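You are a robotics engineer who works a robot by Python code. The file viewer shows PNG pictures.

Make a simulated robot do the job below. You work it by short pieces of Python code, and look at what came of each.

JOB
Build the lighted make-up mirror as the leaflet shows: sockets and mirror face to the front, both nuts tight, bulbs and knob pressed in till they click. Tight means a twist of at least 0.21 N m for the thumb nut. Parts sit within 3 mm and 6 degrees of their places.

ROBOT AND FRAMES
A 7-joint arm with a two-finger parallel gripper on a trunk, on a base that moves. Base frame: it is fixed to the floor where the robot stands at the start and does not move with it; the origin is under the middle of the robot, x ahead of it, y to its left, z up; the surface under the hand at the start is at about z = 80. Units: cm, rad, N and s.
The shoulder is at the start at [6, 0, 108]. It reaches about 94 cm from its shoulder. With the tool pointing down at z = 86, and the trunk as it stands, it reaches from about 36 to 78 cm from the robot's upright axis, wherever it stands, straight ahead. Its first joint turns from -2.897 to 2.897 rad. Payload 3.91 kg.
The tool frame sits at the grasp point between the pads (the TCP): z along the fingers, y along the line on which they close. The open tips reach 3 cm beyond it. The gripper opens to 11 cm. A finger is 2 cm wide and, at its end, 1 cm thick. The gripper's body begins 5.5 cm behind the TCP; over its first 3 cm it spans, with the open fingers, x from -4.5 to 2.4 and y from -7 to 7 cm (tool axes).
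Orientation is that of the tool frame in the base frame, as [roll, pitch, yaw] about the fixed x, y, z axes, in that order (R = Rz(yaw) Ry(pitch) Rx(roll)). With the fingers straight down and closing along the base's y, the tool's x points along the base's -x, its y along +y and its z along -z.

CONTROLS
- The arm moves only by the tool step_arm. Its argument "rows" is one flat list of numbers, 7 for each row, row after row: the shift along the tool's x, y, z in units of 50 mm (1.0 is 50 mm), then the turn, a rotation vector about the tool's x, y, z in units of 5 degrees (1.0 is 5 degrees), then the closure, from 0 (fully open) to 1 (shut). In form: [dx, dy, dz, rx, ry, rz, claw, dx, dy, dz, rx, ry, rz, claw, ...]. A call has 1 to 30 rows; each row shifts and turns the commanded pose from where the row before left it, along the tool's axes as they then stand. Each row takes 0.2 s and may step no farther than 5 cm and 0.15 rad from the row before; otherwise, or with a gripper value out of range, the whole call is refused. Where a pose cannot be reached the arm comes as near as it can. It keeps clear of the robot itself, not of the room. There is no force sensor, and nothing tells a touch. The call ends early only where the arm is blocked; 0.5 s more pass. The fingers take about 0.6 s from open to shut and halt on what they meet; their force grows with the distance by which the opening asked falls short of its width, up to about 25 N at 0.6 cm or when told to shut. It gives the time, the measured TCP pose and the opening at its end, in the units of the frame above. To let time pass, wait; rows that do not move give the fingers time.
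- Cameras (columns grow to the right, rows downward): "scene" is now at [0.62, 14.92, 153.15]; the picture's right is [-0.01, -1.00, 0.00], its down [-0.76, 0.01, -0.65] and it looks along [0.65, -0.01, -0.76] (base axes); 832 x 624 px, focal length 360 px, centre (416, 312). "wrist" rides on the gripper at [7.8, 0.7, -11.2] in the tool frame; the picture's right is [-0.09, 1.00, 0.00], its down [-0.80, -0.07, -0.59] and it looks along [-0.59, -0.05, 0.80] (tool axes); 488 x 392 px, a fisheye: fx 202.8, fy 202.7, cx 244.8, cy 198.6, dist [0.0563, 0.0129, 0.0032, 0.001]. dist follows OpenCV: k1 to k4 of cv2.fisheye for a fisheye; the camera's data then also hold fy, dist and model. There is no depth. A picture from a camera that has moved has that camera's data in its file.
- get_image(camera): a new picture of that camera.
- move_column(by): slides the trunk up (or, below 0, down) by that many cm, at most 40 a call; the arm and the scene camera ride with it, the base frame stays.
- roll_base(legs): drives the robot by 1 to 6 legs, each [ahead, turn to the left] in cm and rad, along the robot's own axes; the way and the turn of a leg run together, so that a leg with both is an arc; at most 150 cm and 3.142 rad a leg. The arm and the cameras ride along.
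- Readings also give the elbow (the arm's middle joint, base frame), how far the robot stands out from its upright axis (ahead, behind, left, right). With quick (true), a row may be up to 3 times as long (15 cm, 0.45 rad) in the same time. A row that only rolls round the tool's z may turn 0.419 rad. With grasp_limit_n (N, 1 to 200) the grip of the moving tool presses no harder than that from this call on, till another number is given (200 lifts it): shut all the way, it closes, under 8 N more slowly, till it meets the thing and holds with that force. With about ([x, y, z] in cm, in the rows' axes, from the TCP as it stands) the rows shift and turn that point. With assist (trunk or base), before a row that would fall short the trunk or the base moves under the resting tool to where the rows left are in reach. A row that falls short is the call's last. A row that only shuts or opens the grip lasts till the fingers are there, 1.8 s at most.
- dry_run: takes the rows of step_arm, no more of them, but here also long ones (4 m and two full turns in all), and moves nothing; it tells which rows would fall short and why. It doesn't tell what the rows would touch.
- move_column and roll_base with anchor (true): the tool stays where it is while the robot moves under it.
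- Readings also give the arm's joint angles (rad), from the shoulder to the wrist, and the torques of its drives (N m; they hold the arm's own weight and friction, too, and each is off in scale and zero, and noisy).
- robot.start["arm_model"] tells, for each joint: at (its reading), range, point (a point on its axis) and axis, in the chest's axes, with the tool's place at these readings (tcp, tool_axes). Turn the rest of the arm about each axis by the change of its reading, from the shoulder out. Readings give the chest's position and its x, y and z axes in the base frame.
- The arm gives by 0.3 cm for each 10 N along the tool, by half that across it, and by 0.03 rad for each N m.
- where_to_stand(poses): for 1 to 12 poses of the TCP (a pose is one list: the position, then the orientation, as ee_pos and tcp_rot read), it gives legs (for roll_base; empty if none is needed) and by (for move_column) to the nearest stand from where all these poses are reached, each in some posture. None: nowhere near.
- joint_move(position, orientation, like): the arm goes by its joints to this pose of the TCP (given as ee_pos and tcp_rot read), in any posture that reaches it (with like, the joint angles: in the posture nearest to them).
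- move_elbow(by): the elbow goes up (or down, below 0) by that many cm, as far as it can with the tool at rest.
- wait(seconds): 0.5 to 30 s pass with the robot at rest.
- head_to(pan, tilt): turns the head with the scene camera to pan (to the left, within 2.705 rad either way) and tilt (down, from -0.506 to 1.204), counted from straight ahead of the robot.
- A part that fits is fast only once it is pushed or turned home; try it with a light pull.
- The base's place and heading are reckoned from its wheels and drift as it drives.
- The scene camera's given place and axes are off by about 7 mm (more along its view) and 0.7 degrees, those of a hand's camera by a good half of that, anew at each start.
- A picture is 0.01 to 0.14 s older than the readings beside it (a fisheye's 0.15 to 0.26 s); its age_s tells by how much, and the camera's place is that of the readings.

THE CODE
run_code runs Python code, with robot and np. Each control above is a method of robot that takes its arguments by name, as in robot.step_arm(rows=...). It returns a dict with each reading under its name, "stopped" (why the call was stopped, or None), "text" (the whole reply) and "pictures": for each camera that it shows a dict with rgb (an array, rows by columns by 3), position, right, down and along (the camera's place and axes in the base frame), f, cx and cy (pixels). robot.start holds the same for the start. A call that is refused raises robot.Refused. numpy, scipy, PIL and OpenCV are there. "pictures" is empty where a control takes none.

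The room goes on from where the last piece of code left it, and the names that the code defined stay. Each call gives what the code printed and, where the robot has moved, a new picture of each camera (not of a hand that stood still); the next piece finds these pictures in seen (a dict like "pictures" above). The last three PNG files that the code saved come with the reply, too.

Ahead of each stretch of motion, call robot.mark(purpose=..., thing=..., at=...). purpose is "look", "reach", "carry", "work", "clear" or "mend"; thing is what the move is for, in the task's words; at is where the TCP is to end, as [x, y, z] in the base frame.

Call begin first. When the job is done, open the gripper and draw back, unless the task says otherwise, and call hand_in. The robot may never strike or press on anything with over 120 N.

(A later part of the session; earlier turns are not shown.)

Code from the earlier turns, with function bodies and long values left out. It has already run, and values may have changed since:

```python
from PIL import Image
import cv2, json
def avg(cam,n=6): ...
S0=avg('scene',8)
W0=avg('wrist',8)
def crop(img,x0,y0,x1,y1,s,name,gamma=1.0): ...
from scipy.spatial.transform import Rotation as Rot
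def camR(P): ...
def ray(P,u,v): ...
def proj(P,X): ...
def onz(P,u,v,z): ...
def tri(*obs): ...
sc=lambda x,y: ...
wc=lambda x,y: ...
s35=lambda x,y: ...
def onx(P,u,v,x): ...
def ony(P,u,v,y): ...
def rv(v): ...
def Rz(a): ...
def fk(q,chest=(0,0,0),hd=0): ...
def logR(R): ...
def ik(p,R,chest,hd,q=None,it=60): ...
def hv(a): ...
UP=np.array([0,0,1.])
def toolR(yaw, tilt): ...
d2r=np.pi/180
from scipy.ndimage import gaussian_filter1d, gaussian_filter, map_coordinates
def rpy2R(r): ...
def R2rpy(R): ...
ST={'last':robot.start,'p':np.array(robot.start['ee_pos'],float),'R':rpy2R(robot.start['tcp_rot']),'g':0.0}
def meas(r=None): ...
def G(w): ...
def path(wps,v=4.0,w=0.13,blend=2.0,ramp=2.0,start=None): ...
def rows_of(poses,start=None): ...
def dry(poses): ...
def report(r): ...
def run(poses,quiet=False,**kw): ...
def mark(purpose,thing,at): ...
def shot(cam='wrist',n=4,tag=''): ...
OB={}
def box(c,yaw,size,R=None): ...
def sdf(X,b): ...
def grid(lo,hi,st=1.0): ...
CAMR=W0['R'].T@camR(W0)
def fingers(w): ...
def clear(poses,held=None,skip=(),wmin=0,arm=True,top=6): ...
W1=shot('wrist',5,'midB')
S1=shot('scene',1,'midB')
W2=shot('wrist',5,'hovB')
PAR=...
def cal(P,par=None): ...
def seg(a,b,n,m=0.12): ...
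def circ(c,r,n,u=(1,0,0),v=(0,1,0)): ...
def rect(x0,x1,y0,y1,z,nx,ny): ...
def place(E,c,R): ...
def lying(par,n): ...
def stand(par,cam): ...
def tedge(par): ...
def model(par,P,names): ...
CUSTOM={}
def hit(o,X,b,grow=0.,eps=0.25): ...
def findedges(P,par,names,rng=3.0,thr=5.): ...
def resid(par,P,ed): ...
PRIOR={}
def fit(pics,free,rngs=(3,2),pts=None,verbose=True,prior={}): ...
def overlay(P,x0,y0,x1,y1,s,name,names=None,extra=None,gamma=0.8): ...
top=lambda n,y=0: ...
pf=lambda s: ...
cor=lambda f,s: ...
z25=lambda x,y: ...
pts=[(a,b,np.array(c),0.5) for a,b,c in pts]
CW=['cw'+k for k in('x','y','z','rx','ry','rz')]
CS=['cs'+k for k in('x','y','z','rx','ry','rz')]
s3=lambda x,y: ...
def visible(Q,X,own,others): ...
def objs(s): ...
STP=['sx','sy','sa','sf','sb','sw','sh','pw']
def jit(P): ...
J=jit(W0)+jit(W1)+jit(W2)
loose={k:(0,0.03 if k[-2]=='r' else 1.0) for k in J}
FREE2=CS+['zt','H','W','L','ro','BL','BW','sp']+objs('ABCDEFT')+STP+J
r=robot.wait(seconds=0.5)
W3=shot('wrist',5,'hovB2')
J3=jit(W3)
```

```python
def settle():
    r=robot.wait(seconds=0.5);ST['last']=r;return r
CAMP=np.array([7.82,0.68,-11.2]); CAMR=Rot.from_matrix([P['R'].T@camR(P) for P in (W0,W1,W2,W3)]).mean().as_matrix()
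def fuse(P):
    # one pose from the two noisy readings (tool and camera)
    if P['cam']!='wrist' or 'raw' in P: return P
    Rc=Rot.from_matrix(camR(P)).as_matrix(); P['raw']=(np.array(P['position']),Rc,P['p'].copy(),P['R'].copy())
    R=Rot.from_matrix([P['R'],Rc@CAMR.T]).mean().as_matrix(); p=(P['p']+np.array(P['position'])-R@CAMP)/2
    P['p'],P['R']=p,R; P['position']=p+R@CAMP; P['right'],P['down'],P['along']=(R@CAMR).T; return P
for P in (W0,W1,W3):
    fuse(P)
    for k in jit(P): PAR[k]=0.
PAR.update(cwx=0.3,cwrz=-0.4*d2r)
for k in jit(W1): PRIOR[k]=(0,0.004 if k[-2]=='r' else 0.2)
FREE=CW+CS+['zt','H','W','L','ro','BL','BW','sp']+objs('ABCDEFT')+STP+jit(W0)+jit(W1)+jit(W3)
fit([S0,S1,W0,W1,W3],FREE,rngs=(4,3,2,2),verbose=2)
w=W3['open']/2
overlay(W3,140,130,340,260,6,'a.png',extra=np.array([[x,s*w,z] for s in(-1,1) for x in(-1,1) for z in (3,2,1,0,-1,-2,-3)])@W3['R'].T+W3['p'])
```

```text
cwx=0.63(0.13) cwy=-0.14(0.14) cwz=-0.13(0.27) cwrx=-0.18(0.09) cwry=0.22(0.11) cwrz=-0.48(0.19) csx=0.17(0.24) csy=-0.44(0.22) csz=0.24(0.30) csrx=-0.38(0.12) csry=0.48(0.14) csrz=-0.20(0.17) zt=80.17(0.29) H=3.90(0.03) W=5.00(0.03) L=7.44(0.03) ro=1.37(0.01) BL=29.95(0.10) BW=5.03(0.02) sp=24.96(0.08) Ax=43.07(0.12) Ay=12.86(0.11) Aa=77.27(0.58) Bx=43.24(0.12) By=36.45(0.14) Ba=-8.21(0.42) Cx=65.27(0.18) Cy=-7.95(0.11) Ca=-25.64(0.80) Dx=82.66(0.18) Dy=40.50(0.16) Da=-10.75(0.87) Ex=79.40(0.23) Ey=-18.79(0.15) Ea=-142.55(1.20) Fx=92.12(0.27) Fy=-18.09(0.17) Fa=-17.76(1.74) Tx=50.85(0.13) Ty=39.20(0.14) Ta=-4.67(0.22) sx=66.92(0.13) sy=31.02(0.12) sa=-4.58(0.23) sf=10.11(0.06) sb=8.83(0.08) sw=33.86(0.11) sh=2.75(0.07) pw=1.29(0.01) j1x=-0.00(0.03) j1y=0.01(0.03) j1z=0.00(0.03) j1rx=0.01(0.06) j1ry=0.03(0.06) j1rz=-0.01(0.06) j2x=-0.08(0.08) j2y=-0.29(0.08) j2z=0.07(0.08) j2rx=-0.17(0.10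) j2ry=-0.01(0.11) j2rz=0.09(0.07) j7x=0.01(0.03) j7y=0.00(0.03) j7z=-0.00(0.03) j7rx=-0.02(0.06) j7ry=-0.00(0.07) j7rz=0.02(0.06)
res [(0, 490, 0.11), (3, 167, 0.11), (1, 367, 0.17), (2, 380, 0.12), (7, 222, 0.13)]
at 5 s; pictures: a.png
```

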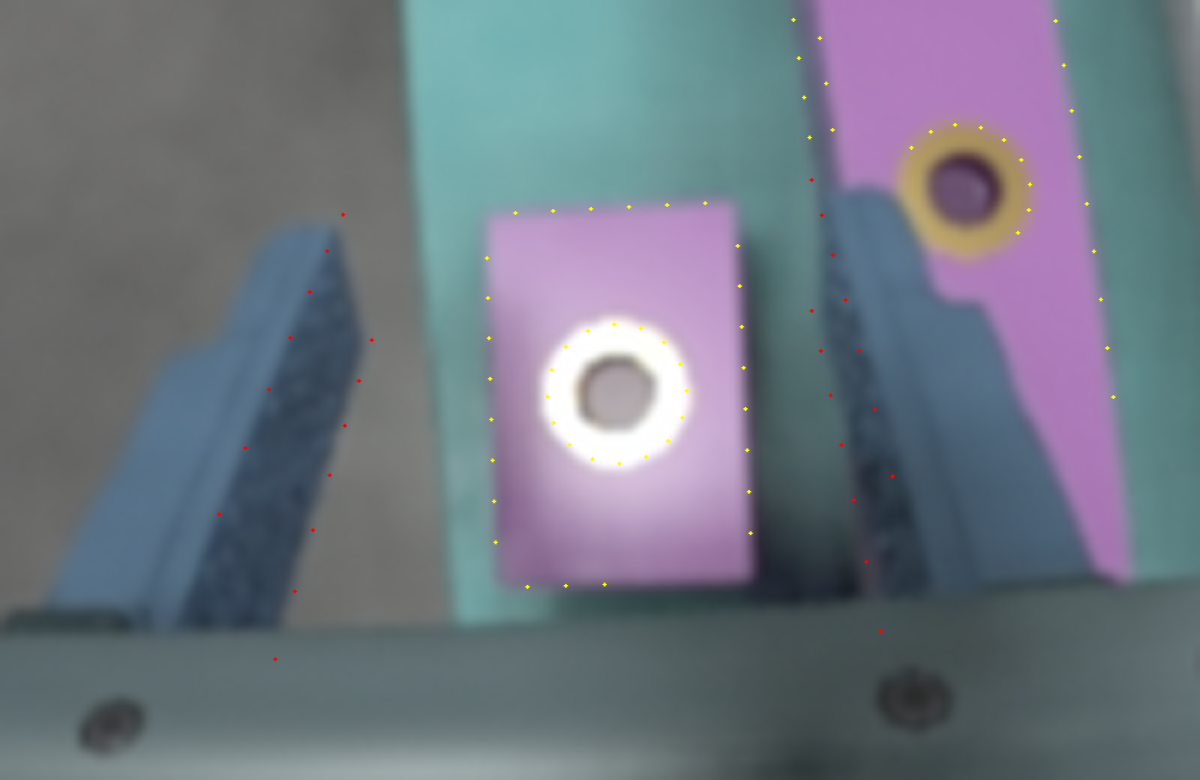

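```python
def sync(P=None):
    ST['p'],ST['R']=(P['p'].copy(),P['R'].copy()) if P else meas()
def look(tag,names,n=5,wait=True):
    if wait: settle()
    P=fuse(shot('wrist',n,tag));P['names']=list(names);jit(P);return P
def upd_ob():
    z=PAR['zt']
    for n in 'ABCDEF':
        if n in LYING: OB[n]=box([PAR[n+'x'],PAR[n+'y'],z+2],PAR[n+'a'],[5,7.5,4])
        else: OB.pop(n,None)
    if 'T' in LYING: OB['bar']=box([PAR['Tx'],PAR['Ty'],z+2],PAR['Ta'],[5,30,4])
    else: OB.pop('bar',None)
    OB['base']=box(SP(-0.6,0,-1.4),PAR['sa'],[19,34,2.8])
    OB['postR']=box(SP(0,-12.5,14.5),PAR['sa'],[1.3,1.3,29]);OB['postL']=box(SP(0,12.5,14.5),PAR['sa'],[1.3,1.3,29])
def SP(x,y,z,par=None):
    par=par or PAR; return np.array([par['sx'],par['sy'],par['zt']+par['sh']])+Rz(par['sa'])@np.array([x,y,z],float)
LYING=set('ABCDEFT');upd_ob()
sync(W3)
yawB=PAR['Ba']-np.pi/2;RB=toolR(yawB,-40*d2r)
gB=np.array([PAR['Bx'],PAR['By'],84.15])+1.3*hv(yawB)
pl=path([(gB+[0,0,5],RB,G(5.7)),(gB,RB,G(5.7),0.5)],v=3)
clear(pl,skip=('B',))
mark('reach','socket block',gB)
run(pl)
W4=look('graspB',list('BT')+['stand'])
print(W4['p']-gB)
overlay(W4,110,20,488,260,3,'a.png')
```

```text
7 rows; nearest: [(0.1, 'fing', 'bar', 5), (1.2, 'fing', 'table', 6), (1.3, 'body', 'bar', 6), (5.5, 'body', 'table', 6), (7.9, 'body', 'base', 6), (8.8, 'wrist', 'bar', 6)]
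   ik end [-0.29  0.8   0.32  2.12  2.05  0.37  0.17  0.  ] worst err 0.0 min margin [2.58 1.26 2.1  0.43 0.81 1.63 2.22]
t 6.9 stopped None pos [43.06 34.9  84.  ] err [ 0.01 -0.26 -0.15] rot err deg [-0.21 -0.22  0.05] open 5.81 
   q [-0.309, 0.791, 0.295, 2.124, 2.049, 0.386, 0.178] tau [-0.67, -18.8, 1.3, -3.62, 0.17, 0.84, -0.11] chest [-0.03, 0.05, 108.02] elbow [33.68, 9.89, 131.92]
[-0.08 -0.14 -0.1 ]
at 7 s; pictures: scene, wrist, a.png
```

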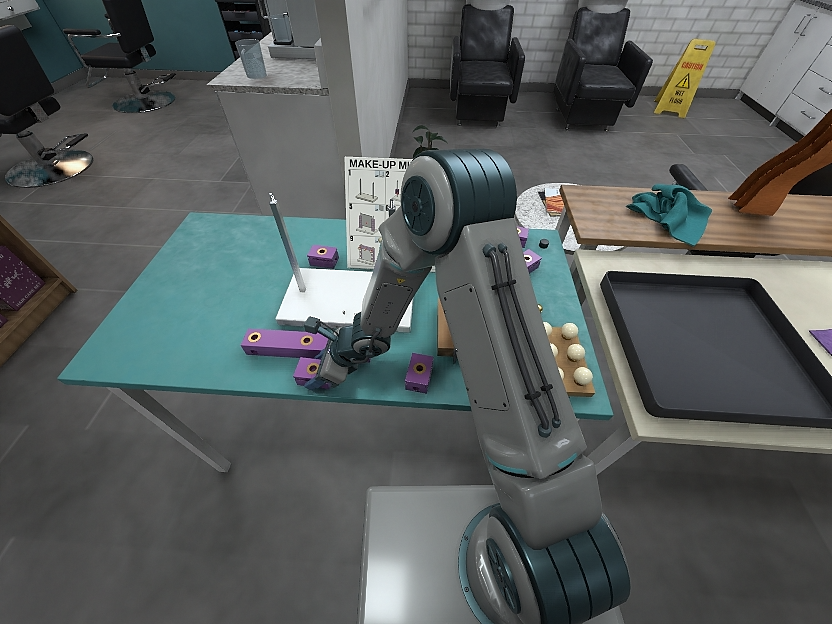

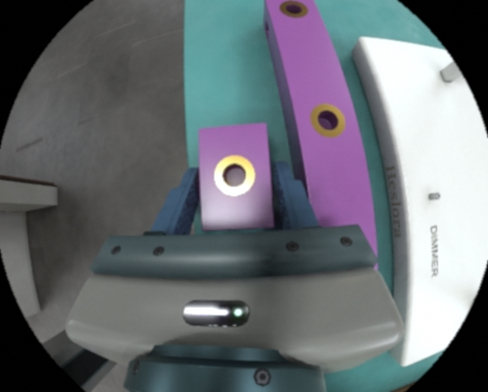

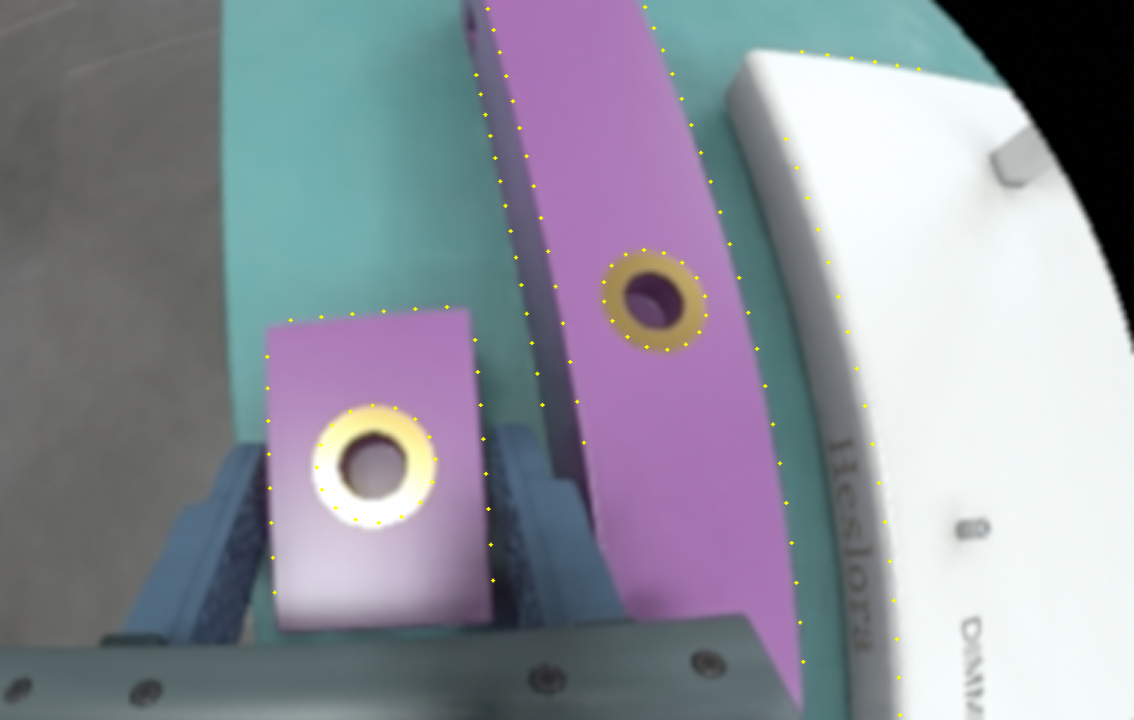

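```python
FREE=CW+CS+['zt','H','W','L','ro','BL','BW','sp']+objs('ABCDEFT')+STP+jit(W0)+jit(W1)+jit(W3)+jit(W4)
fit([S0,S1,W0,W1,W3,W4],FREE,rngs=(2,2))
def grip(g,**kw):
    return run([(ST['p'],ST['R'],g)],**kw)
grip(1.0)
LYING.discard('B');upd_ob()
# block frame when standing: x to the back, y to the left, z up; origin at the middle of the socket face
def stand_frame(e): return toolR(0,np.pi/2-e)
def blockpts(Rt,t):
    return (grid([0,-2.5,-3.75],[4,2.5,3.75])-t)@Rt
heldB=blockpts(stand_frame(40*d2r),np.array([0,0,1.3]))
midR=toolR(-35*d2r,0*d2r);midp=np.array([42.5,35.5,94])
pl=path([(gB+[0,0,5.5],RB,None,0.8),(midp,midR,None)])
clear(pl,held=heldB,wmin=5)
mark('carry','socket block',SP(-2.6,12.5,34.5))
run(pl)
W5=look('midB2',list('T')+['stand'])
crop(W5['rgb'],60,40,440,260,3.5,'a.png',0.7)
```

```text
cwx=0.59(0.12) cwy=-0.19(0.12) cwz=-0.08(0.27) cwrx=-0.19(0.08) cwry=0.27(0.10) cwrz=-0.53(0.18) csx=0.25(0.23) csy=-0.40(0.21) csz=0.12(0.29) csrx=-0.40(0.12) csry=0.42(0.14) csrz=-0.25(0.16) zt=80.02(0.28) H=3.93(0.03) W=4.99(0.02) L=7.45(0.03) ro=1.38(0.01) BL=30.02(0.08) BW=5.02(0.02) sp=25.04(0.06) Ax=43.05(0.11) Ay=12.85(0.11) Aa=77.35(0.57) Bx=43.18(0.12) By=36.49(0.12) Ba=-8.08(0.32) Cx=65.32(0.17) Cy=-7.98(0.10) Ca=-25.55(0.80) Dx=82.69(0.16) Dy=40.61(0.15) Da=-10.64(0.88) Ex=79.50(0.22) Ey=-18.83(0.14) Ea=-142.46(1.19) Fx=92.25(0.25) Fy=-18.10(0.16) Fa=-17.71(1.73) Tx=50.82(0.12) Ty=39.27(0.12) Ta=-4.59(0.20) sx=66.96(0.13) sy=31.10(0.11) sa=-4.51(0.22) sf=10.14(0.05) sb=8.87(0.07) sw=33.98(0.09) sh=2.73(0.06) pw=1.29(0.01)
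res [(0, 492, 0.11), (3, 167, 0.1), (1, 366, 0.17), (2, 379, 0.14), (7, 220, 0.12), (8, 145, 0.2)]
t 8.5 stopped None pos [43.   34.87 84.14] err [-0.05 -0.29 -0.01] rot err deg [-0.33 -0.2   0.05] open 4.94 
   q [-0.307, 0.791, 0.297, 2.126, 2.046, 0.384, 0.182] tau [-0.31, -19.39, 1.86, -3.69, 0.09, 0.8, 0.0] chest [-0.02, 0.04, 108.02] elbow [33.79, 9.98, 132.47]
14 rows; nearest: [(0.6, 'fing', 'bar', 0), (1.0, 'held', 'table', 0), (2.1, 'fing', 'table', 0), (2.1, 'held', 'bar', 0), (2.3, 'body', 'bar', 0), (6.3, 'body', 'table', 0)]
   ik end [-0.9   0.6  -0.18  1.8   0.14  0.76  1.26  0.  ] worst err 0.0 min margin [1.96 1.28 2.1  0.43 0.85 1.25 1.72]
t 11.8 stopped None pos [42.55 35.38 93.99] err [ 0.05 -0.12 -0.01] rot err deg [-0.29 -0.15 -0.1 ] open 0.0 
   q [-0.923, 0.595, -0.202, 1.808, 0.159, 0.756, 1.253] tau [-0.61, -19.56, -1.87, -6.34, 0.04, 0.1, 0.05] chest [-0.01, 0.05, 108.02] elbow [21.51, 19.06, 137.35]
at 12 s; pictures: scene, wrist, a.png
```

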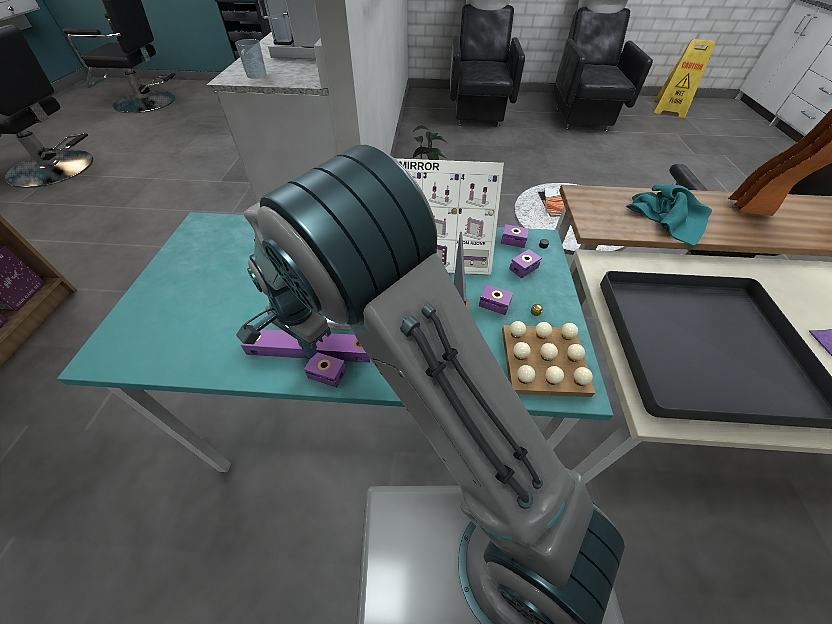

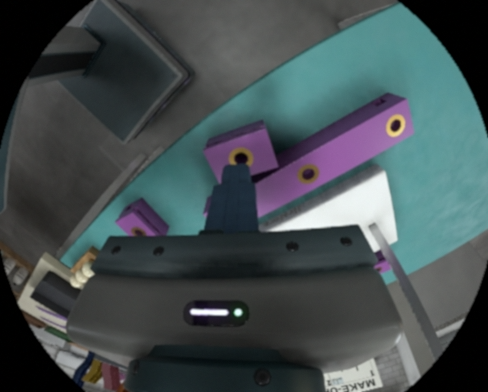

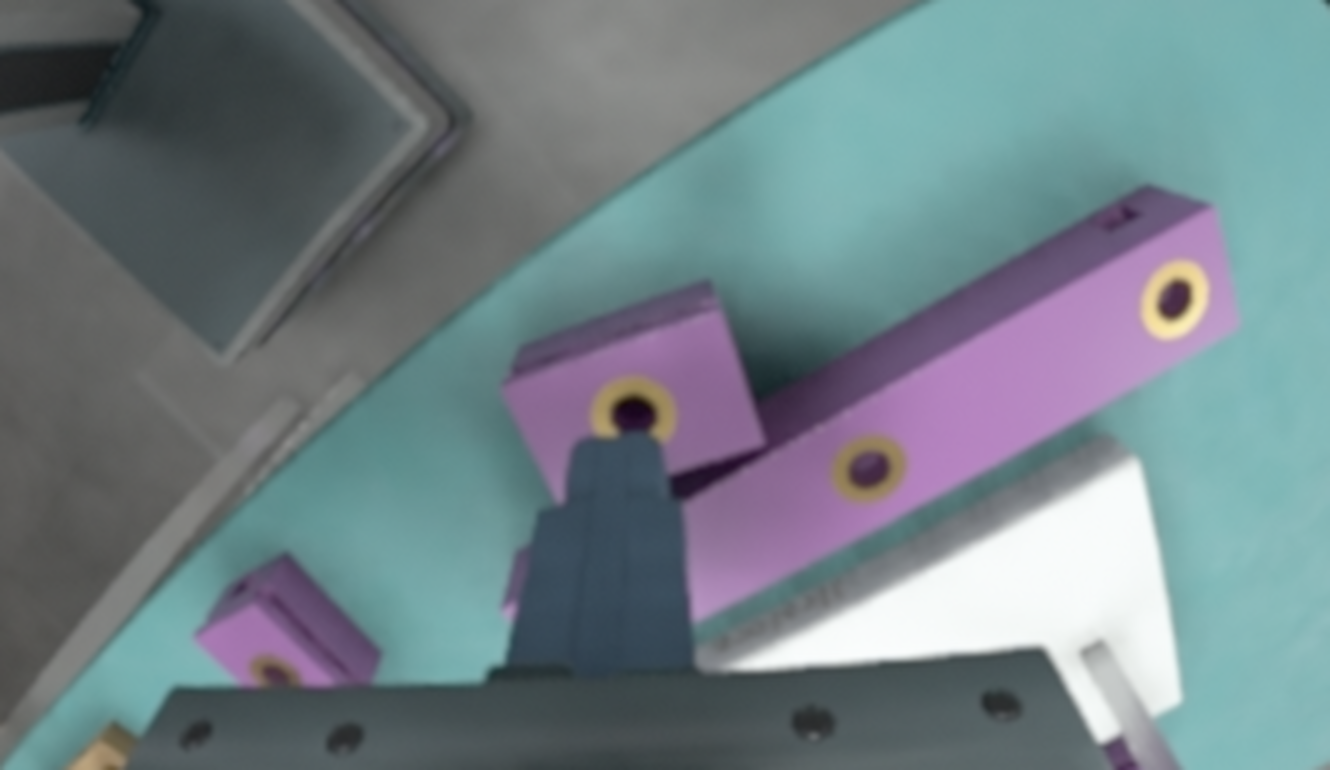

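```python
S5=shot('scene',1,'afterdrop');S5['free']=True
z35=lambda x,y:(60+(x+.5)/3.5-.5,40+(y+.5)/3.5-.5)
Q=cal(W5);X=onz(Q,*z35(633,412),84);a=onz(Q,*z35(503,385),84);b=onz(Q,*z35(718,307),84);print(X,np.degrees(np.arctan2(*(b-a)[1::-1]))-90)
PAR['bx'],PAR['by'],PAR['ba']=X[0],X[1],np.arctan2(*(b-a)[1::-1])-np.pi/2
old={k:PAR[k] for k in objs('T')}
W5['names']=['b','T','A','stand']
fit([W5],objs('b')+jit(W5),rngs=(3,2),verbose=2)
fit([W5],objs('T'),rngs=(3,2));print(old);PAR.update(old)
def rectify(P,o,u,v,ur,vr,s=60,gamma=0.6):
    U,V=np.meshgrid(np.arange(ur[0],ur[1],1/s),np.arange(vr[0],vr[1],1/s))
    uv=proj(cal(P),np.array(o)+U.reshape(-1,1)*np.array(u)+V.reshape(-1,1)*np.array(v))
    a=np.stack([map_coordinates(P['rgb'][...,c],[uv[:,1],uv[:,0]],order=3) for c in range(3)],-1).reshape(*U.shape,3)
    a=(255*(np.clip(a,0,255)/255)**gamma).astype(np.uint8).copy()
    for t in range(int(np.ceil(ur[0])),int(np.ceil(ur[1]))):
        for w in range(int(np.ceil(vr[0])),int(np.ceil(vr[1]))): cv2.circle(a,(int((t-ur[0])*s),int((w-vr[0])*s)),2,(255,255,0) if t or w else (255,0,0),-1)
    return a
RT=Rz(PAR['Ta']);cT=np.array([PAR['Tx'],PAR['Ty'],PAR['zt']+PAR['H']]);RA=Rz(PAR['Aa']);cA=np.array([PAR['Ax'],PAR['Ay'],cT[2]])
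ims=[rectify(W5,cT+RT@[-2.5,12.5,0],RT[:,1],-UP,(-3.5,3.5),(-1,5)),rectify(S0,cT+RT@[-2.5,12.5,0],RT[:,1],-UP,(-3.5,3.5),(-1,5)),rectify(S0,cA+RA@[0,3.75,0],RA[:,0],-UP,(-3.5,3.5),(-1,5))]
ims2=[rectify(W5,cA+RA@[2.5,0,0],RA[:,1],-UP,(-3.5,3.5),(-1,5)),rectify(W0,cA+RA@[-2.5,0,0],RA[:,1],-UP,(-3.5,3.5),(-1,5)),rectify(W3,np.array([PAR['Dx'],PAR['Dy'],cT[2]])+Rz(PAR['Da'])@[-2.5,0,0],Rz(PAR['Da'])[:,1],-UP,(-3.5,3.5),(-1,5))]
Image.fromarray(np.vstack([np.hstack(ims),np.hstack(ims2)])).save('b.png')
overlay(W5,170,80,420,240,5,'a.png',gamma=0.6)
```

```text
[44.05 34.32 84.  ] -19.09247184199198
bx=44.07(0.02) by=34.17(0.03) ba=-19.63(0.61) j9x=-0.03(0.02) j9y=-0.04(0.02) j9z=-0.03(0.02) j9rx=-0.08(0.04) j9ry=0.09(0.05) j9rz=-0.05(0.04)
res [(9, 219, 0.15)]
Tx=50.81(0.02) Ty=39.29(0.02) Ta=-4.73(0.13)
res [(9, 219, 0.14)]
{'Tx': 50.81876844866352, 'Ty': 39.26944758170981, 'Ta': -0.0800670079113316}
at 12 s; pictures: b.png, a.png
```

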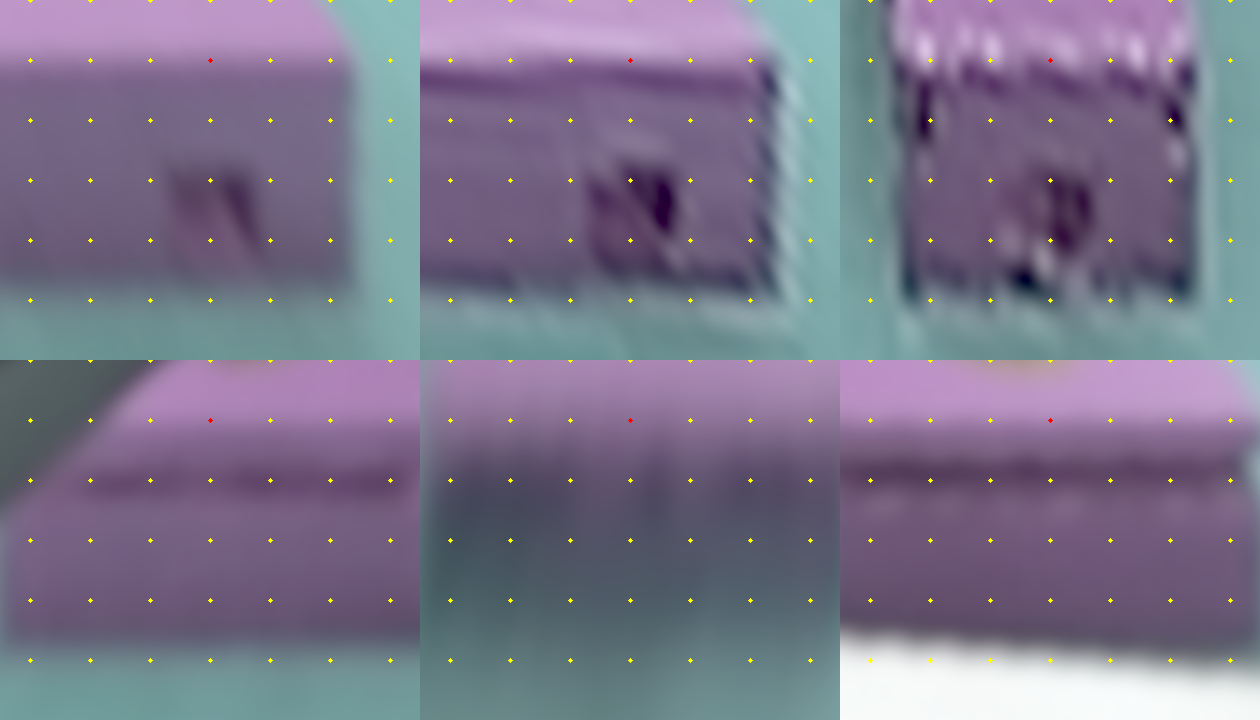

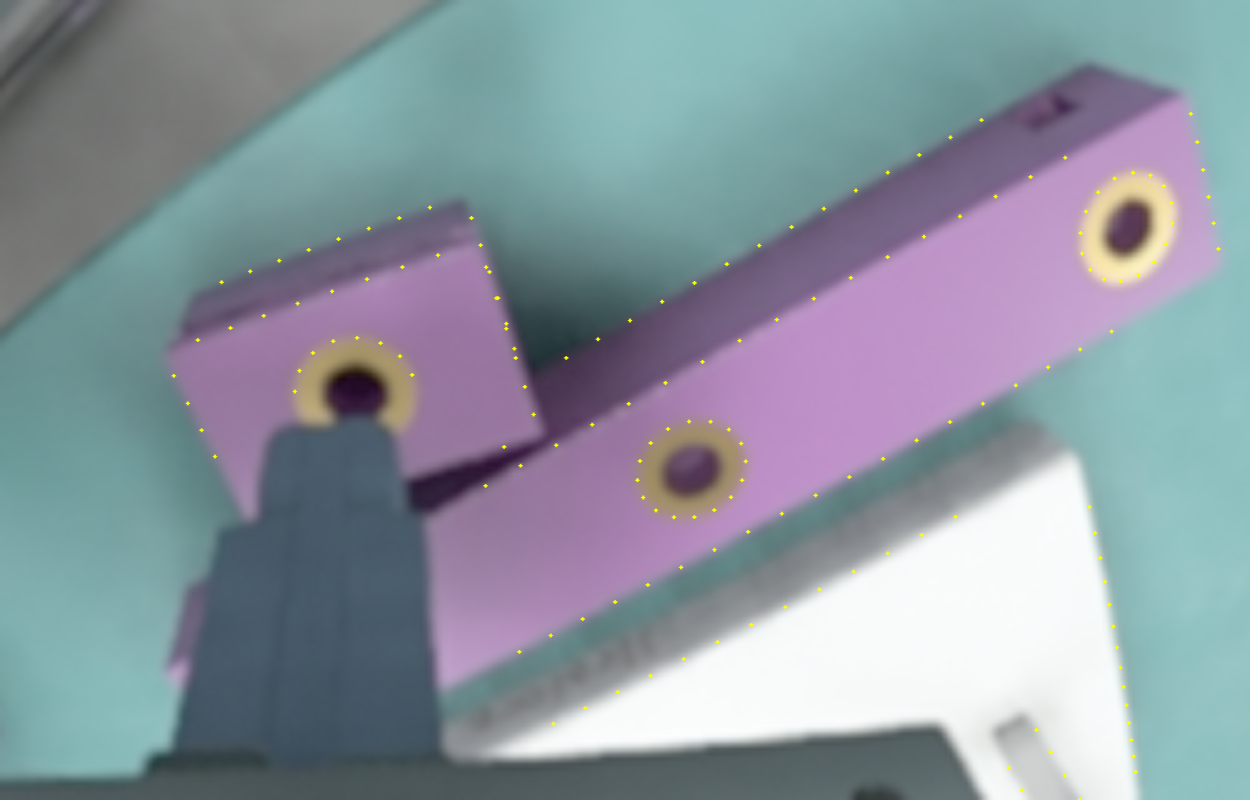

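```python
LOG=[]
_run=run
def run(poses,quiet=False,**kw):
    r=_run(poses,quiet,**kw); LOG.append(r); return r
Rv=toolR(PAR['ba'],0);gb=np.array([PAR['bx'],PAR['by'],84.0])
OB['B']=box([*gb[:2],82],PAR['ba'],[5,7.5,4])
pl=path([(gb+[0,0,7],Rv,G(9.2),0.5),(gb,Rv,G(9.2),0.7)],v=3)
clear(pl)
mark('mend','socket block',gb)
run(pl); grip(1.0)
OB.pop('B')
nb=np.array([42.6,36.0,84.0]);Rn=toolR(-5*d2r,0)
run(path([(gb+[-0.6,0.3,1.5],None,None),(nb+[0,0,1.5],Rn,None)],v=1.5,w=0.08))
W6=look('heldends',['T'])
crop(W6['rgb'],100,60,400,250,4,'a.png',0.7)
```

```text
10 rows; nearest: [(0.8, 'fing', 'B', 7), (1.0, 'fing', 'table', 9), (1.1, 'fing', 'bar', 9), (5.5, 'body', 'B', 9), (5.5, 'body', 'bar', 9), (9.5, 'body', 'table', 9)]
   ik end [-0.81  0.79 -0.1   1.8   0.14  0.56  0.96  0.  ] worst err 0.0 min margin [1.95 1.27 2.37 0.76 2.7  1.25 1.77]
t 14.7 stopped None pos [43.99 33.99 83.88] err [-0.08 -0.18 -0.12] rot err deg [-0.36 -0.05 -0.  ] open 9.15 
   q [-0.81, 0.787, -0.103, 1.806, 0.129, 0.56, 0.97] tau [-0.01, -21.65, -1.29, -4.98, 0.06, 0.06, -0.03] chest [-0.02, 0.04, 108.02] elbow [27.0, 21.03, 132.1]
t 15.5 stopped None pos [43.98 33.98 83.86] err [-0.09 -0.19 -0.14] rot err deg [-0.03  0.01 -0.  ] open 7.5 
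   q [-0.803, 0.785, -0.098, 1.81, 0.133, 0.552, 0.963] tau [0.23, -21.44, -1.41, -4.56, -0.01, 0.08, -0.09] chest [-0.02, 0.04, 108.02] elbow [26.8, 20.81, 132.29]
t 17.3 stopped None pos [42.69 35.89 85.4 ] err [ 0.09 -0.11 -0.1 ] rot err deg [-0.1  -0.05 -0.13] open 7.5 
   q [-0.812, 0.757, -0.047, 1.801, 0.054, 0.586, 0.822] tau [-0.21, -21.31, -0.91, -5.39, 0.11, 0.1, -0.03] chest [-0.01, 0.06, 108.02] elbow [26.14, 20.61, 133.01]
at 18 s; pictures: scene, wrist, a.png
```

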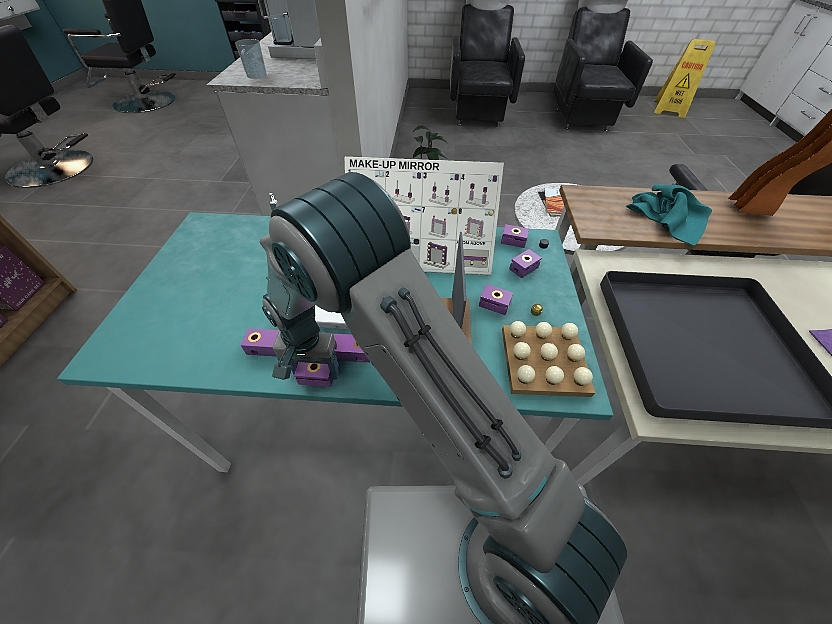

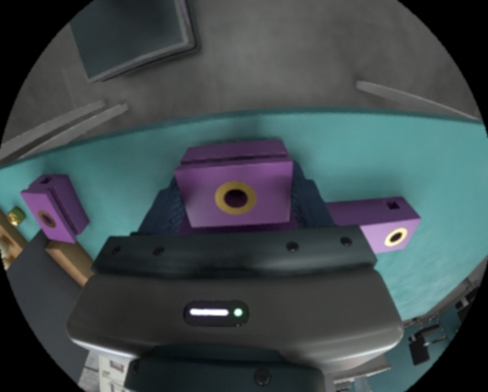

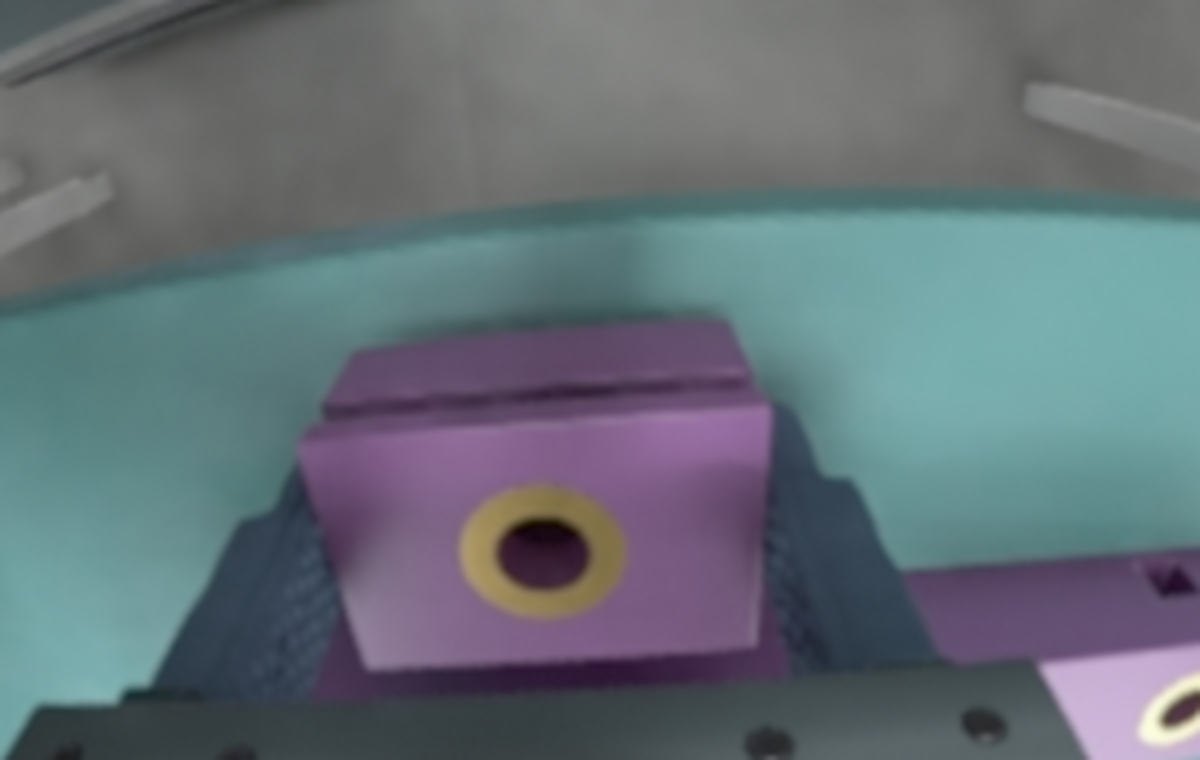

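```python
run(path([(nb,Rn,None)],v=1.0),quiet=True)
grip(G(9.0),quiet=True)
E1=35*d2r
PAR['bx'],PAR['by'],PAR['ba']=42.62,35.95,-5*d2r
OB['B']=box([42.62,35.95,82],-5*d2r,[5,7.5,4])
yawB=-95*d2r;RB=toolR(yawB,-E1)
hovB=np.array([42.6,35.0,89.5])
pl=path([(nb+[0,0,6],Rn,None),(hovB+[0,0,0.5],RB,G(6.4))],v=3.5)
clear(pl)
mark('reach','socket block',[42.5,35,83.5])
run(pl)
W7=look('hovB3',['b','T','stand'])
fit([W7],objs('b'),rngs=(4,2))
W6['names']=['T','A']
RT=Rz(PAR['Ta']);cT=np.array([PAR['Tx'],PAR['Ty'],PAR['zt']+PAR['H']])
ims=[rectify(W6,cT+RT@[-2.5,12.5,0],RT[:,1],-UP,(-3.5,3.5),(-1,5),80),rectify(W6,cA+RA@[0,3.75,0],RA[:,0],-UP,(-3.5,3.5),(-1,5),80)]
Image.fromarray(np.hstack(ims)).save('b.png')
```

```text
17 rows; nearest: [(0.7, 'fing', 'B', 0), (1.9, 'fing', 'table', 0), (3.1, 'fing', 'bar', 16), (6.4, 'body', 'B', 0), (6.5, 'body', 'bar', 0), (10.4, 'body', 'table', 0)]
   ik end [-0.17  0.67  0.5   2.11  1.29  0.2   0.92  0.  ] worst err 0.0 min margin [2.05 1.29 2.07 0.45 1.57 1.34 1.92]
t 23.4 stopped None pos [42.6  34.71 89.98] err [ 0.   -0.29 -0.02] rot err deg [-0.12 -0.11  0.06] open 6.35 
   q [-0.157, 0.667, 0.506, 2.119, 1.292, 0.195, 0.916] tau [-0.38, -17.23, 2.49, -4.98, 0.06, 0.56, -0.04] chest [-0.03, 0.04, 108.02] elbow [31.43, 5.83, 135.86]
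bx=42.63(0.02) by=35.83(0.02) ba=-4.90(0.44)
res [(12, 196, 0.39)]
at 24 s; pictures: scene, wrist, b.png
```

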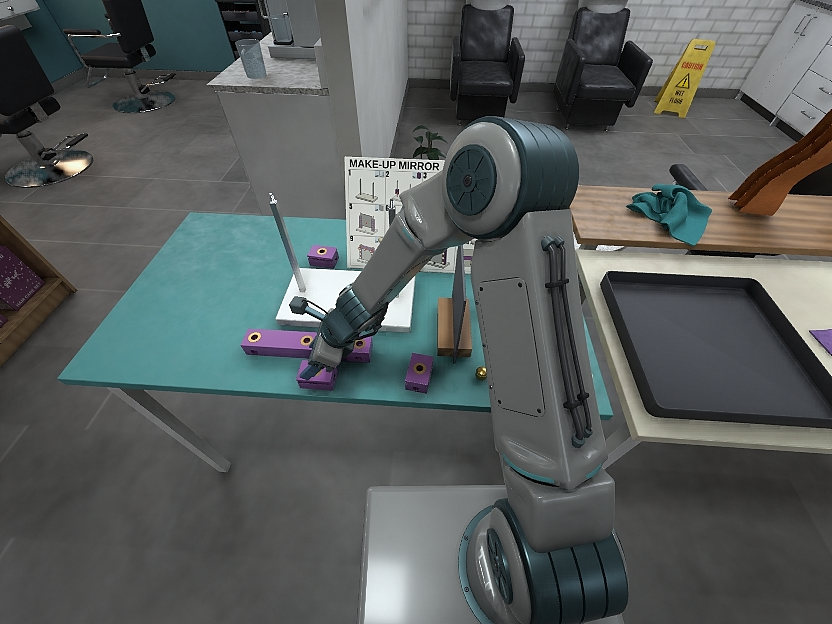

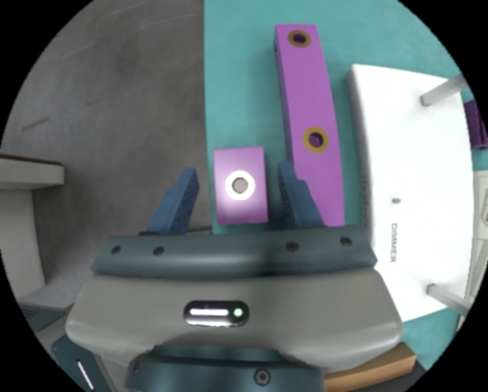

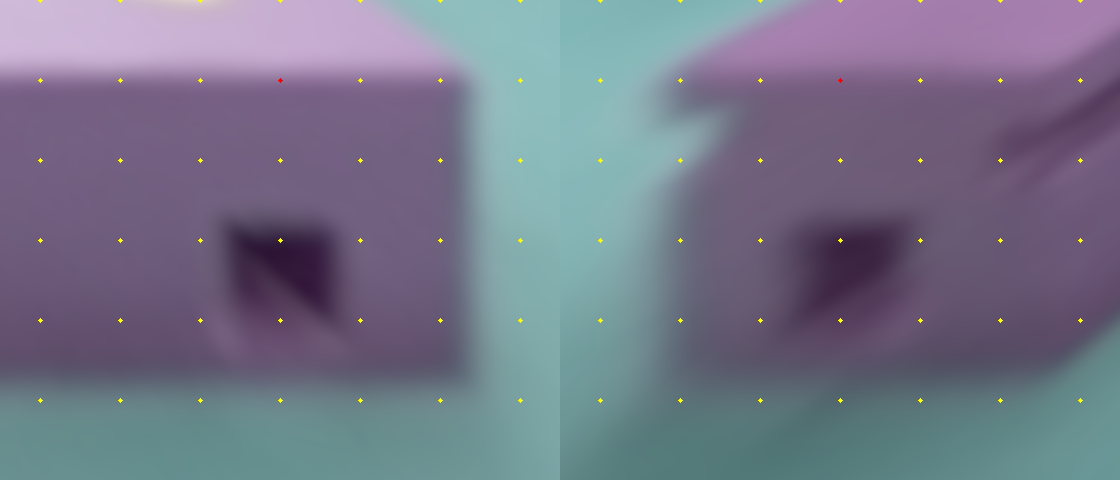

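```python
ST['p']=ST['p']+[0,-0.19,-0.07];ST['R']=rv(np.array([-0.17,-0.1,0])*d2r)@ST['R']
for P in (W5,): P['names']=['T','A','stand']
BASEFREE=CW+CS+['zt','H','W','L','ro','BL','BW','sp']
WP=[W0,W1,W3,W4,W5,W6,W7]
fit([S0,S1]+WP,BASEFREE+objs('ABCDEFTb')+STP+sum([jit(P) for P in WP],[]),rngs=(2,2))
yawB=PAR['ba']-np.pi/2;RB=toolR(yawB,-E1)
gB=np.array([PAR['bx'],PAR['by'],PAR['zt']+3.65])+0.9*hv(yawB)
pl=path([(gB+[0,0,4],RB,G(6.0)),(gB,RB,G(6.0),0.6)],v=2.5)
clear(pl,skip=('B',))
run(pl); grip(1.0)
W8=look('gripB',['T','stand'])
mark('carry','socket block',SP(-2.3,12.5,34.5))
run(path([(gB+[0,0,5],RB,None)],v=2))
W9=look('liftB',['T','stand'])
Image.fromarray(np.hstack([overlay(P,150,90,330,250,3.5,None,names=[]) for P in (W8,W9)])).save('a.png')
```

```text
cwx=0.65(0.08) cwy=-0.29(0.06) cwz=0.06(0.16) cwrx=-0.19(0.06) cwry=0.24(0.07) cwrz=-0.47(0.09) csx=0.18(0.16) csy=-0.35(0.18) csz=0.19(0.21) csrx=-0.40(0.11) csry=0.43(0.10) csrz=-0.18(0.09) zt=79.88(0.16) H=3.94(0.02) W=4.98(0.02) L=7.46(0.02) ro=1.38(0.01) BL=30.05(0.06) BW=5.02(0.01) sp=25.09(0.04) Ax=43.09(0.08) Ay=12.93(0.06) Aa=77.33(0.42) Bx=43.26(0.07) By=36.59(0.06) Ba=-8.13(0.28) Cx=65.34(0.11) Cy=-7.93(0.08) Ca=-25.67(0.78) Dx=82.81(0.11) Dy=40.68(0.08) Da=-10.65(0.88) Ex=79.51(0.15) Ey=-18.80(0.11) Ea=-142.53(1.17) Fx=92.26(0.18) Fy=-18.09(0.13) Fa=-17.65(1.61) Tx=50.90(0.07) Ty=39.37(0.05) Ta=-4.66(0.11) bx=42.68(0.08) by=35.90(0.06) ba=-4.98(0.45) sx=67.07(0.08) sy=31.17(0.06) sa=-4.63(0.13) sf=10.18(0.04) sb=8.88(0.06) sw=34.01(0.07) sh=2.73(0.05) pw=1.29(0.01)
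res [(0, 490, 0.11), (3, 169, 0.1), (1, 365, 0.18), (2, 381, 0.15), (7, 220, 0.12), (8, 145, 0.19), (9, 186, 0.12), (11, 95, 0.19), (12, 194, 0.14)]
6 rows; nearest: [(0.4, 'fing', 'bar', 5), (0.5, 'fing', 'table', 5), (1.4, 'body', 'bar', 5), (5.5, 'body', 'table', 5), (7.1, 'fore', 'mirror', 5), (8.0, 'body', 'base', 5)]
   ik end [ 0.15  1.05  0.9   2.09  1.25 -0.2   0.69  0.  ] worst err 0.0 min margin [2.72 1.01 1.67 0.45 1.44 1.81 2.12]
t 25.4 stopped None pos [42.77 35.02 83.6 ] err [0.17 0.01 0.07] rot err deg [-0.17 -0.06  0.01] open 5.98 
   q [0.129, 1.035, 0.878, 2.091, 1.234, -0.178, 0.721] tau [0.1, -18.61, 6.53, -2.67, -0.13, 0.65, -0.01] chest [-0.01, 0.03, 108.02] elbow [39.93, -1.38, 125.33]
t 26.4 stopped None pos [42.59 35.07 83.59] err [-0.01  0.06  0.06] rot err deg [-0.18 -0.15 -0.06] open 4.97 
   q [0.131, 1.037, 0.881, 2.093, 1.229, -0.183, 0.724] tau [-0.96, -18.04, 5.92, -2.45, 0.04, 0.51, -0.01] chest [-0.02, 0.03, 108.02] elbow [39.93, -1.38, 125.33]
t 28.2 stopped None pos [42.64 35.09 88.62] err [0.04 0.08 0.09] rot err deg [-0.17 -0.06 -0.05] open 4.97 
   q [-0.124, 0.719, 0.555, 2.112, 1.36, 0.147, 0.822] tau [-0.41, -17.38, 2.99, -4.43, 0.07, 0.6, -0.03] chest [-0.03, 0.03, 108.02] elbow [32.89, 5.36, 134.23]
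at 29 s; pictures: scene, wrist, a.png
```

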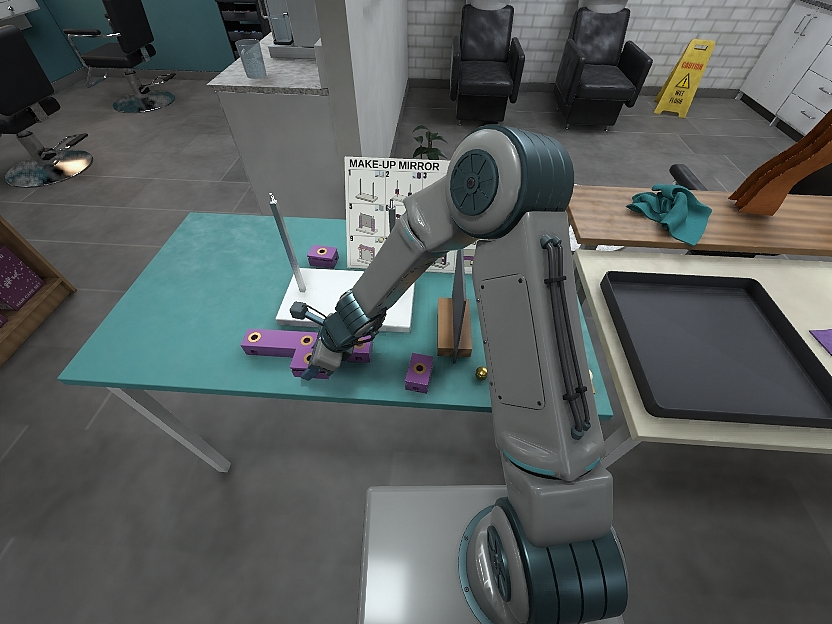

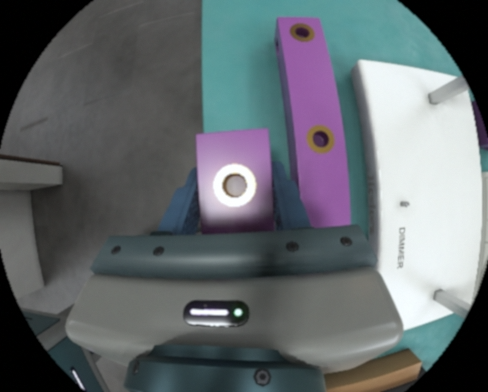

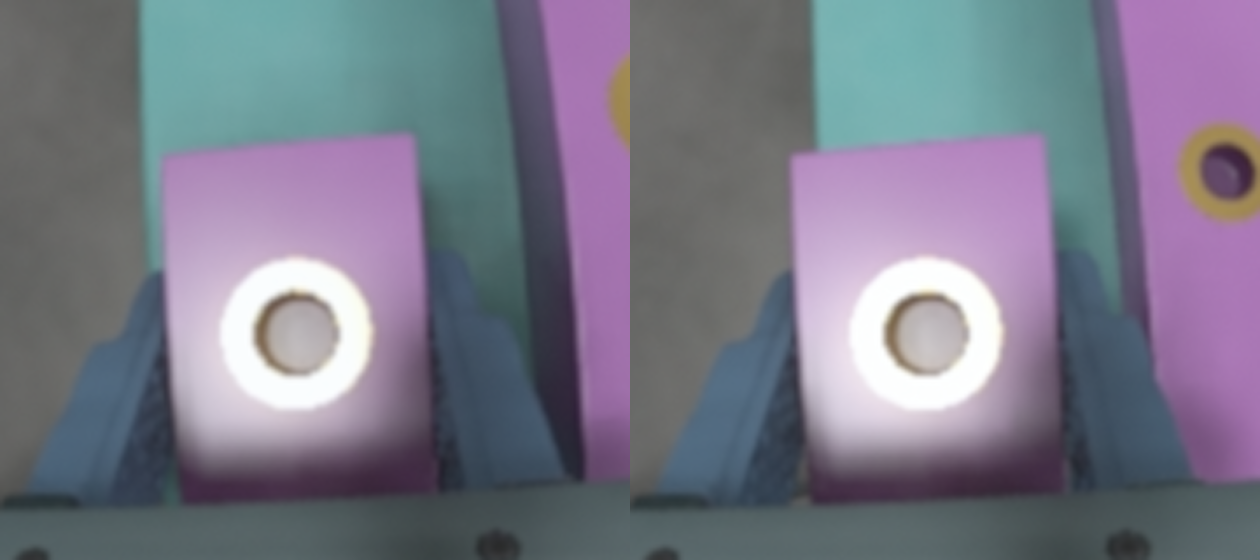

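```python
def held_pose(par,k):
    # rotation and origin (middle of the socket face) of the held block in the tool frame
    Rb=stand_frame(par[k+'a']).T; Rb=rv([par[k+'rx'],0,par[k+'rz']])@Rb
    return Rb,-Rb@np.array([par[k+'x'],par[k+'y'],par[k+'z']])
def face_edges(par,Ly=None,Lz=None):
    W,L=par['W'],par['L']
    return [seg([0,s*W/2,-L/2],[0,s*W/2,L/2],16,0.06) for s in(-1,1)]+[seg([0,-W/2,s*L/2],[0,W/2,s*L/2],12,0.08) for s in(-1,1)]
def mk_held(k,e,x,z,ring=False):
    PAR.update({k+'a':e,k+'x':x,k+'y':0.,k+'z':z,k+'rx':0.,k+'rz':0.})
    PRIOR.update({k+'y':(0,0.04),k+'rx':(0,0.004),k+'rz':(0,0.004)})
    def f(par,P):
        Rb,o=held_pose(par,k); R=P['R']@Rb; c=P['p']+P['R']@o
        E=face_edges(par)+([circ([0,0,0],par['ro'],20,(0,1,0),(0,0,1))] if ring else [])
        return (*place(E,c,R),[(c+R@[par['H']/2,0,0],R,np.array([par['H'],par['W'],par['L']])/2)])
    CUSTOM[k]=f; return [k+s for s in('a','x','y','z','rx','rz')]
_cal=cal
def cal(P,par=None):
    par=par or PAR; Q=_cal(P,par); i=P['id']
    if P['cam']=='wrist' and 'j%dx'%i in par:
        Rj=rv([par['j%d%s'%(i,k)] for k in ('rx','ry','rz')]); c=np.array(P['position'])+camR(P)@np.array([par['cw'+k] for k in 'xyz'])
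        Q['R']=Rj@P['R']; Q['p']=Q['position']+Rj@(P['p']-c)
    return Q
H1=mk_held('h1',E1,0.2,0.9)
W9['names']=['T','stand','h1']
PAR.update(gx=PAR['bx'],gy=PAR['by'],ga=PAR['ba']);W8['names']=['T','stand','g']
fit([W8,W9],objs('g')+H1+jit(W8)+jit(W9),rngs=(3,2),verbose=2)
Q=cal(W8);print('from table: depth',PAR['zt']+PAR['H']-Q['p'][2],'along',(Q['p'][:2]-[PAR['gx'],PAR['gy']])@hv(PAR['ga']-np.pi/2)[:2],'across',(Q['p'][:2]-[PAR['gx'],PAR['gy']])@hv(PAR['ga'])[:2],'tilt',np.degrees(np.arccos(-Q['R'][2,2])))
Q=cal(S0)
for s,a,b in((-1,(602,100),(601,68)),(1,(188,75),(177,45))):
    x=SP(0,s*12.5,0)[0];print(onx(Q,*s35(*a),x),onx(Q,*s35(*b),x),SP(0,s*12.5,0))
OB.pop('B',None);upd_ob()
def tool_for(k,side,zc,dx=0,dy=0,hole=2.6):
    Rb,o=held_pose(PAR,k); R=Rz(PAR['sa'])@Rb.T
    return SP(-hole+dx,side*PAR['sp']/2+dy,zc)-R@o,R
p1,R1=tool_for('h1',1,34.5,dx=-5)
heldB=blockpts(stand_frame(E1),np.array([0.2,0,0.9]))
pl=path([([45,37,100],toolR(-60*d2r,-5*d2r),None),(p1,R1,None)],v=3.5,w=0.12)
clear(pl,held=heldB,wmin=5);print(p1)
```

```text
gx=42.74(0.02) gy=35.89(0.02) ga=-4.71(0.61) h1a=35.21(4.70) h1x=0.15(0.26) h1y=-0.04(0.02) h1z=0.84(0.04) h1rx=-0.05(0.22) h1rz=0.07(0.21) j13x=0.00(0.02) j13y=0.01(0.02) j13z=0.03(0.02) j13rx=0.01(0.05) j13ry=-0.08(0.05) j13rz=-0.01(0.05) j14x=-0.00(0.02) j14y=0.01(0.02) j14z=0.00(0.02) j14rx=0.07(0.04) j14ry=0.01(0.05) j14rz=-0.01(0.04)
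res [(13, 122, 0.19), (14, 154, 0.12)]
from table: depth 0.17180967318260798 along 0.8232029944860086 across -0.0831871887085702 tilt 34.92337393181714
[ 66.06  18.59 109.54] [ 66.06  18.56 111.7 ] [66.06 18.71 82.6 ]
[ 68.08  43.52 109.96] [ 68.08  43.57 111.97] [68.08 43.63 82.6 ]
21 rows; nearest: [(2.6, 'fing', 'bar', 0), (3.1, 'held', 'bar', 0), (3.5, 'held', 'postL', 20), (5.1, 'held', 'table', 0), (5.9, 'fing', 'table', 0), (6.3, 'fing', 'postL', 18)]
   ik end [-1.17  0.66 -0.5   1.27 -0.66  0.75  1.31  0.  ] worst err 0.0 min margin [1.69 1.38 2.07 0.47 1.6  1.03 1.4 ]
[ 60.65  44.23 117.95]
at 29 s; pictures: none, as the robot has not moved
```

```python
PAR.update(h1a=35*d2r,h1x=0.16)
p1,R1=tool_for('h1',1,34.5,dx=-4)
run(path([([45,37,100],toolR(-60*d2r,-5*d2r),None),(p1,R1,None)],v=3.5,w=0.12))
W10=look('preL1',['stand','h1'])
overlay(W10,60,0,440,250,3.5,'a.png')
```

```text
t 33.5 stopped None pos [ 61.73  44.24 118.05] err [0.07 0.09 0.1 ] rot err deg [ 0.07 -0.41  0.39] open 4.97 
   q [-1.15, 0.667, -0.49, 1.251, -0.66, 0.742, 1.3] tau [-0.61, -22.62, -4.4, -8.28, -0.7, -0.3, 0.01] chest [-0.03, 0.05, 108.02] elbow [18.45, 23.08, 135.65]
at 34 s; pictures: scene, wrist, a.png
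```

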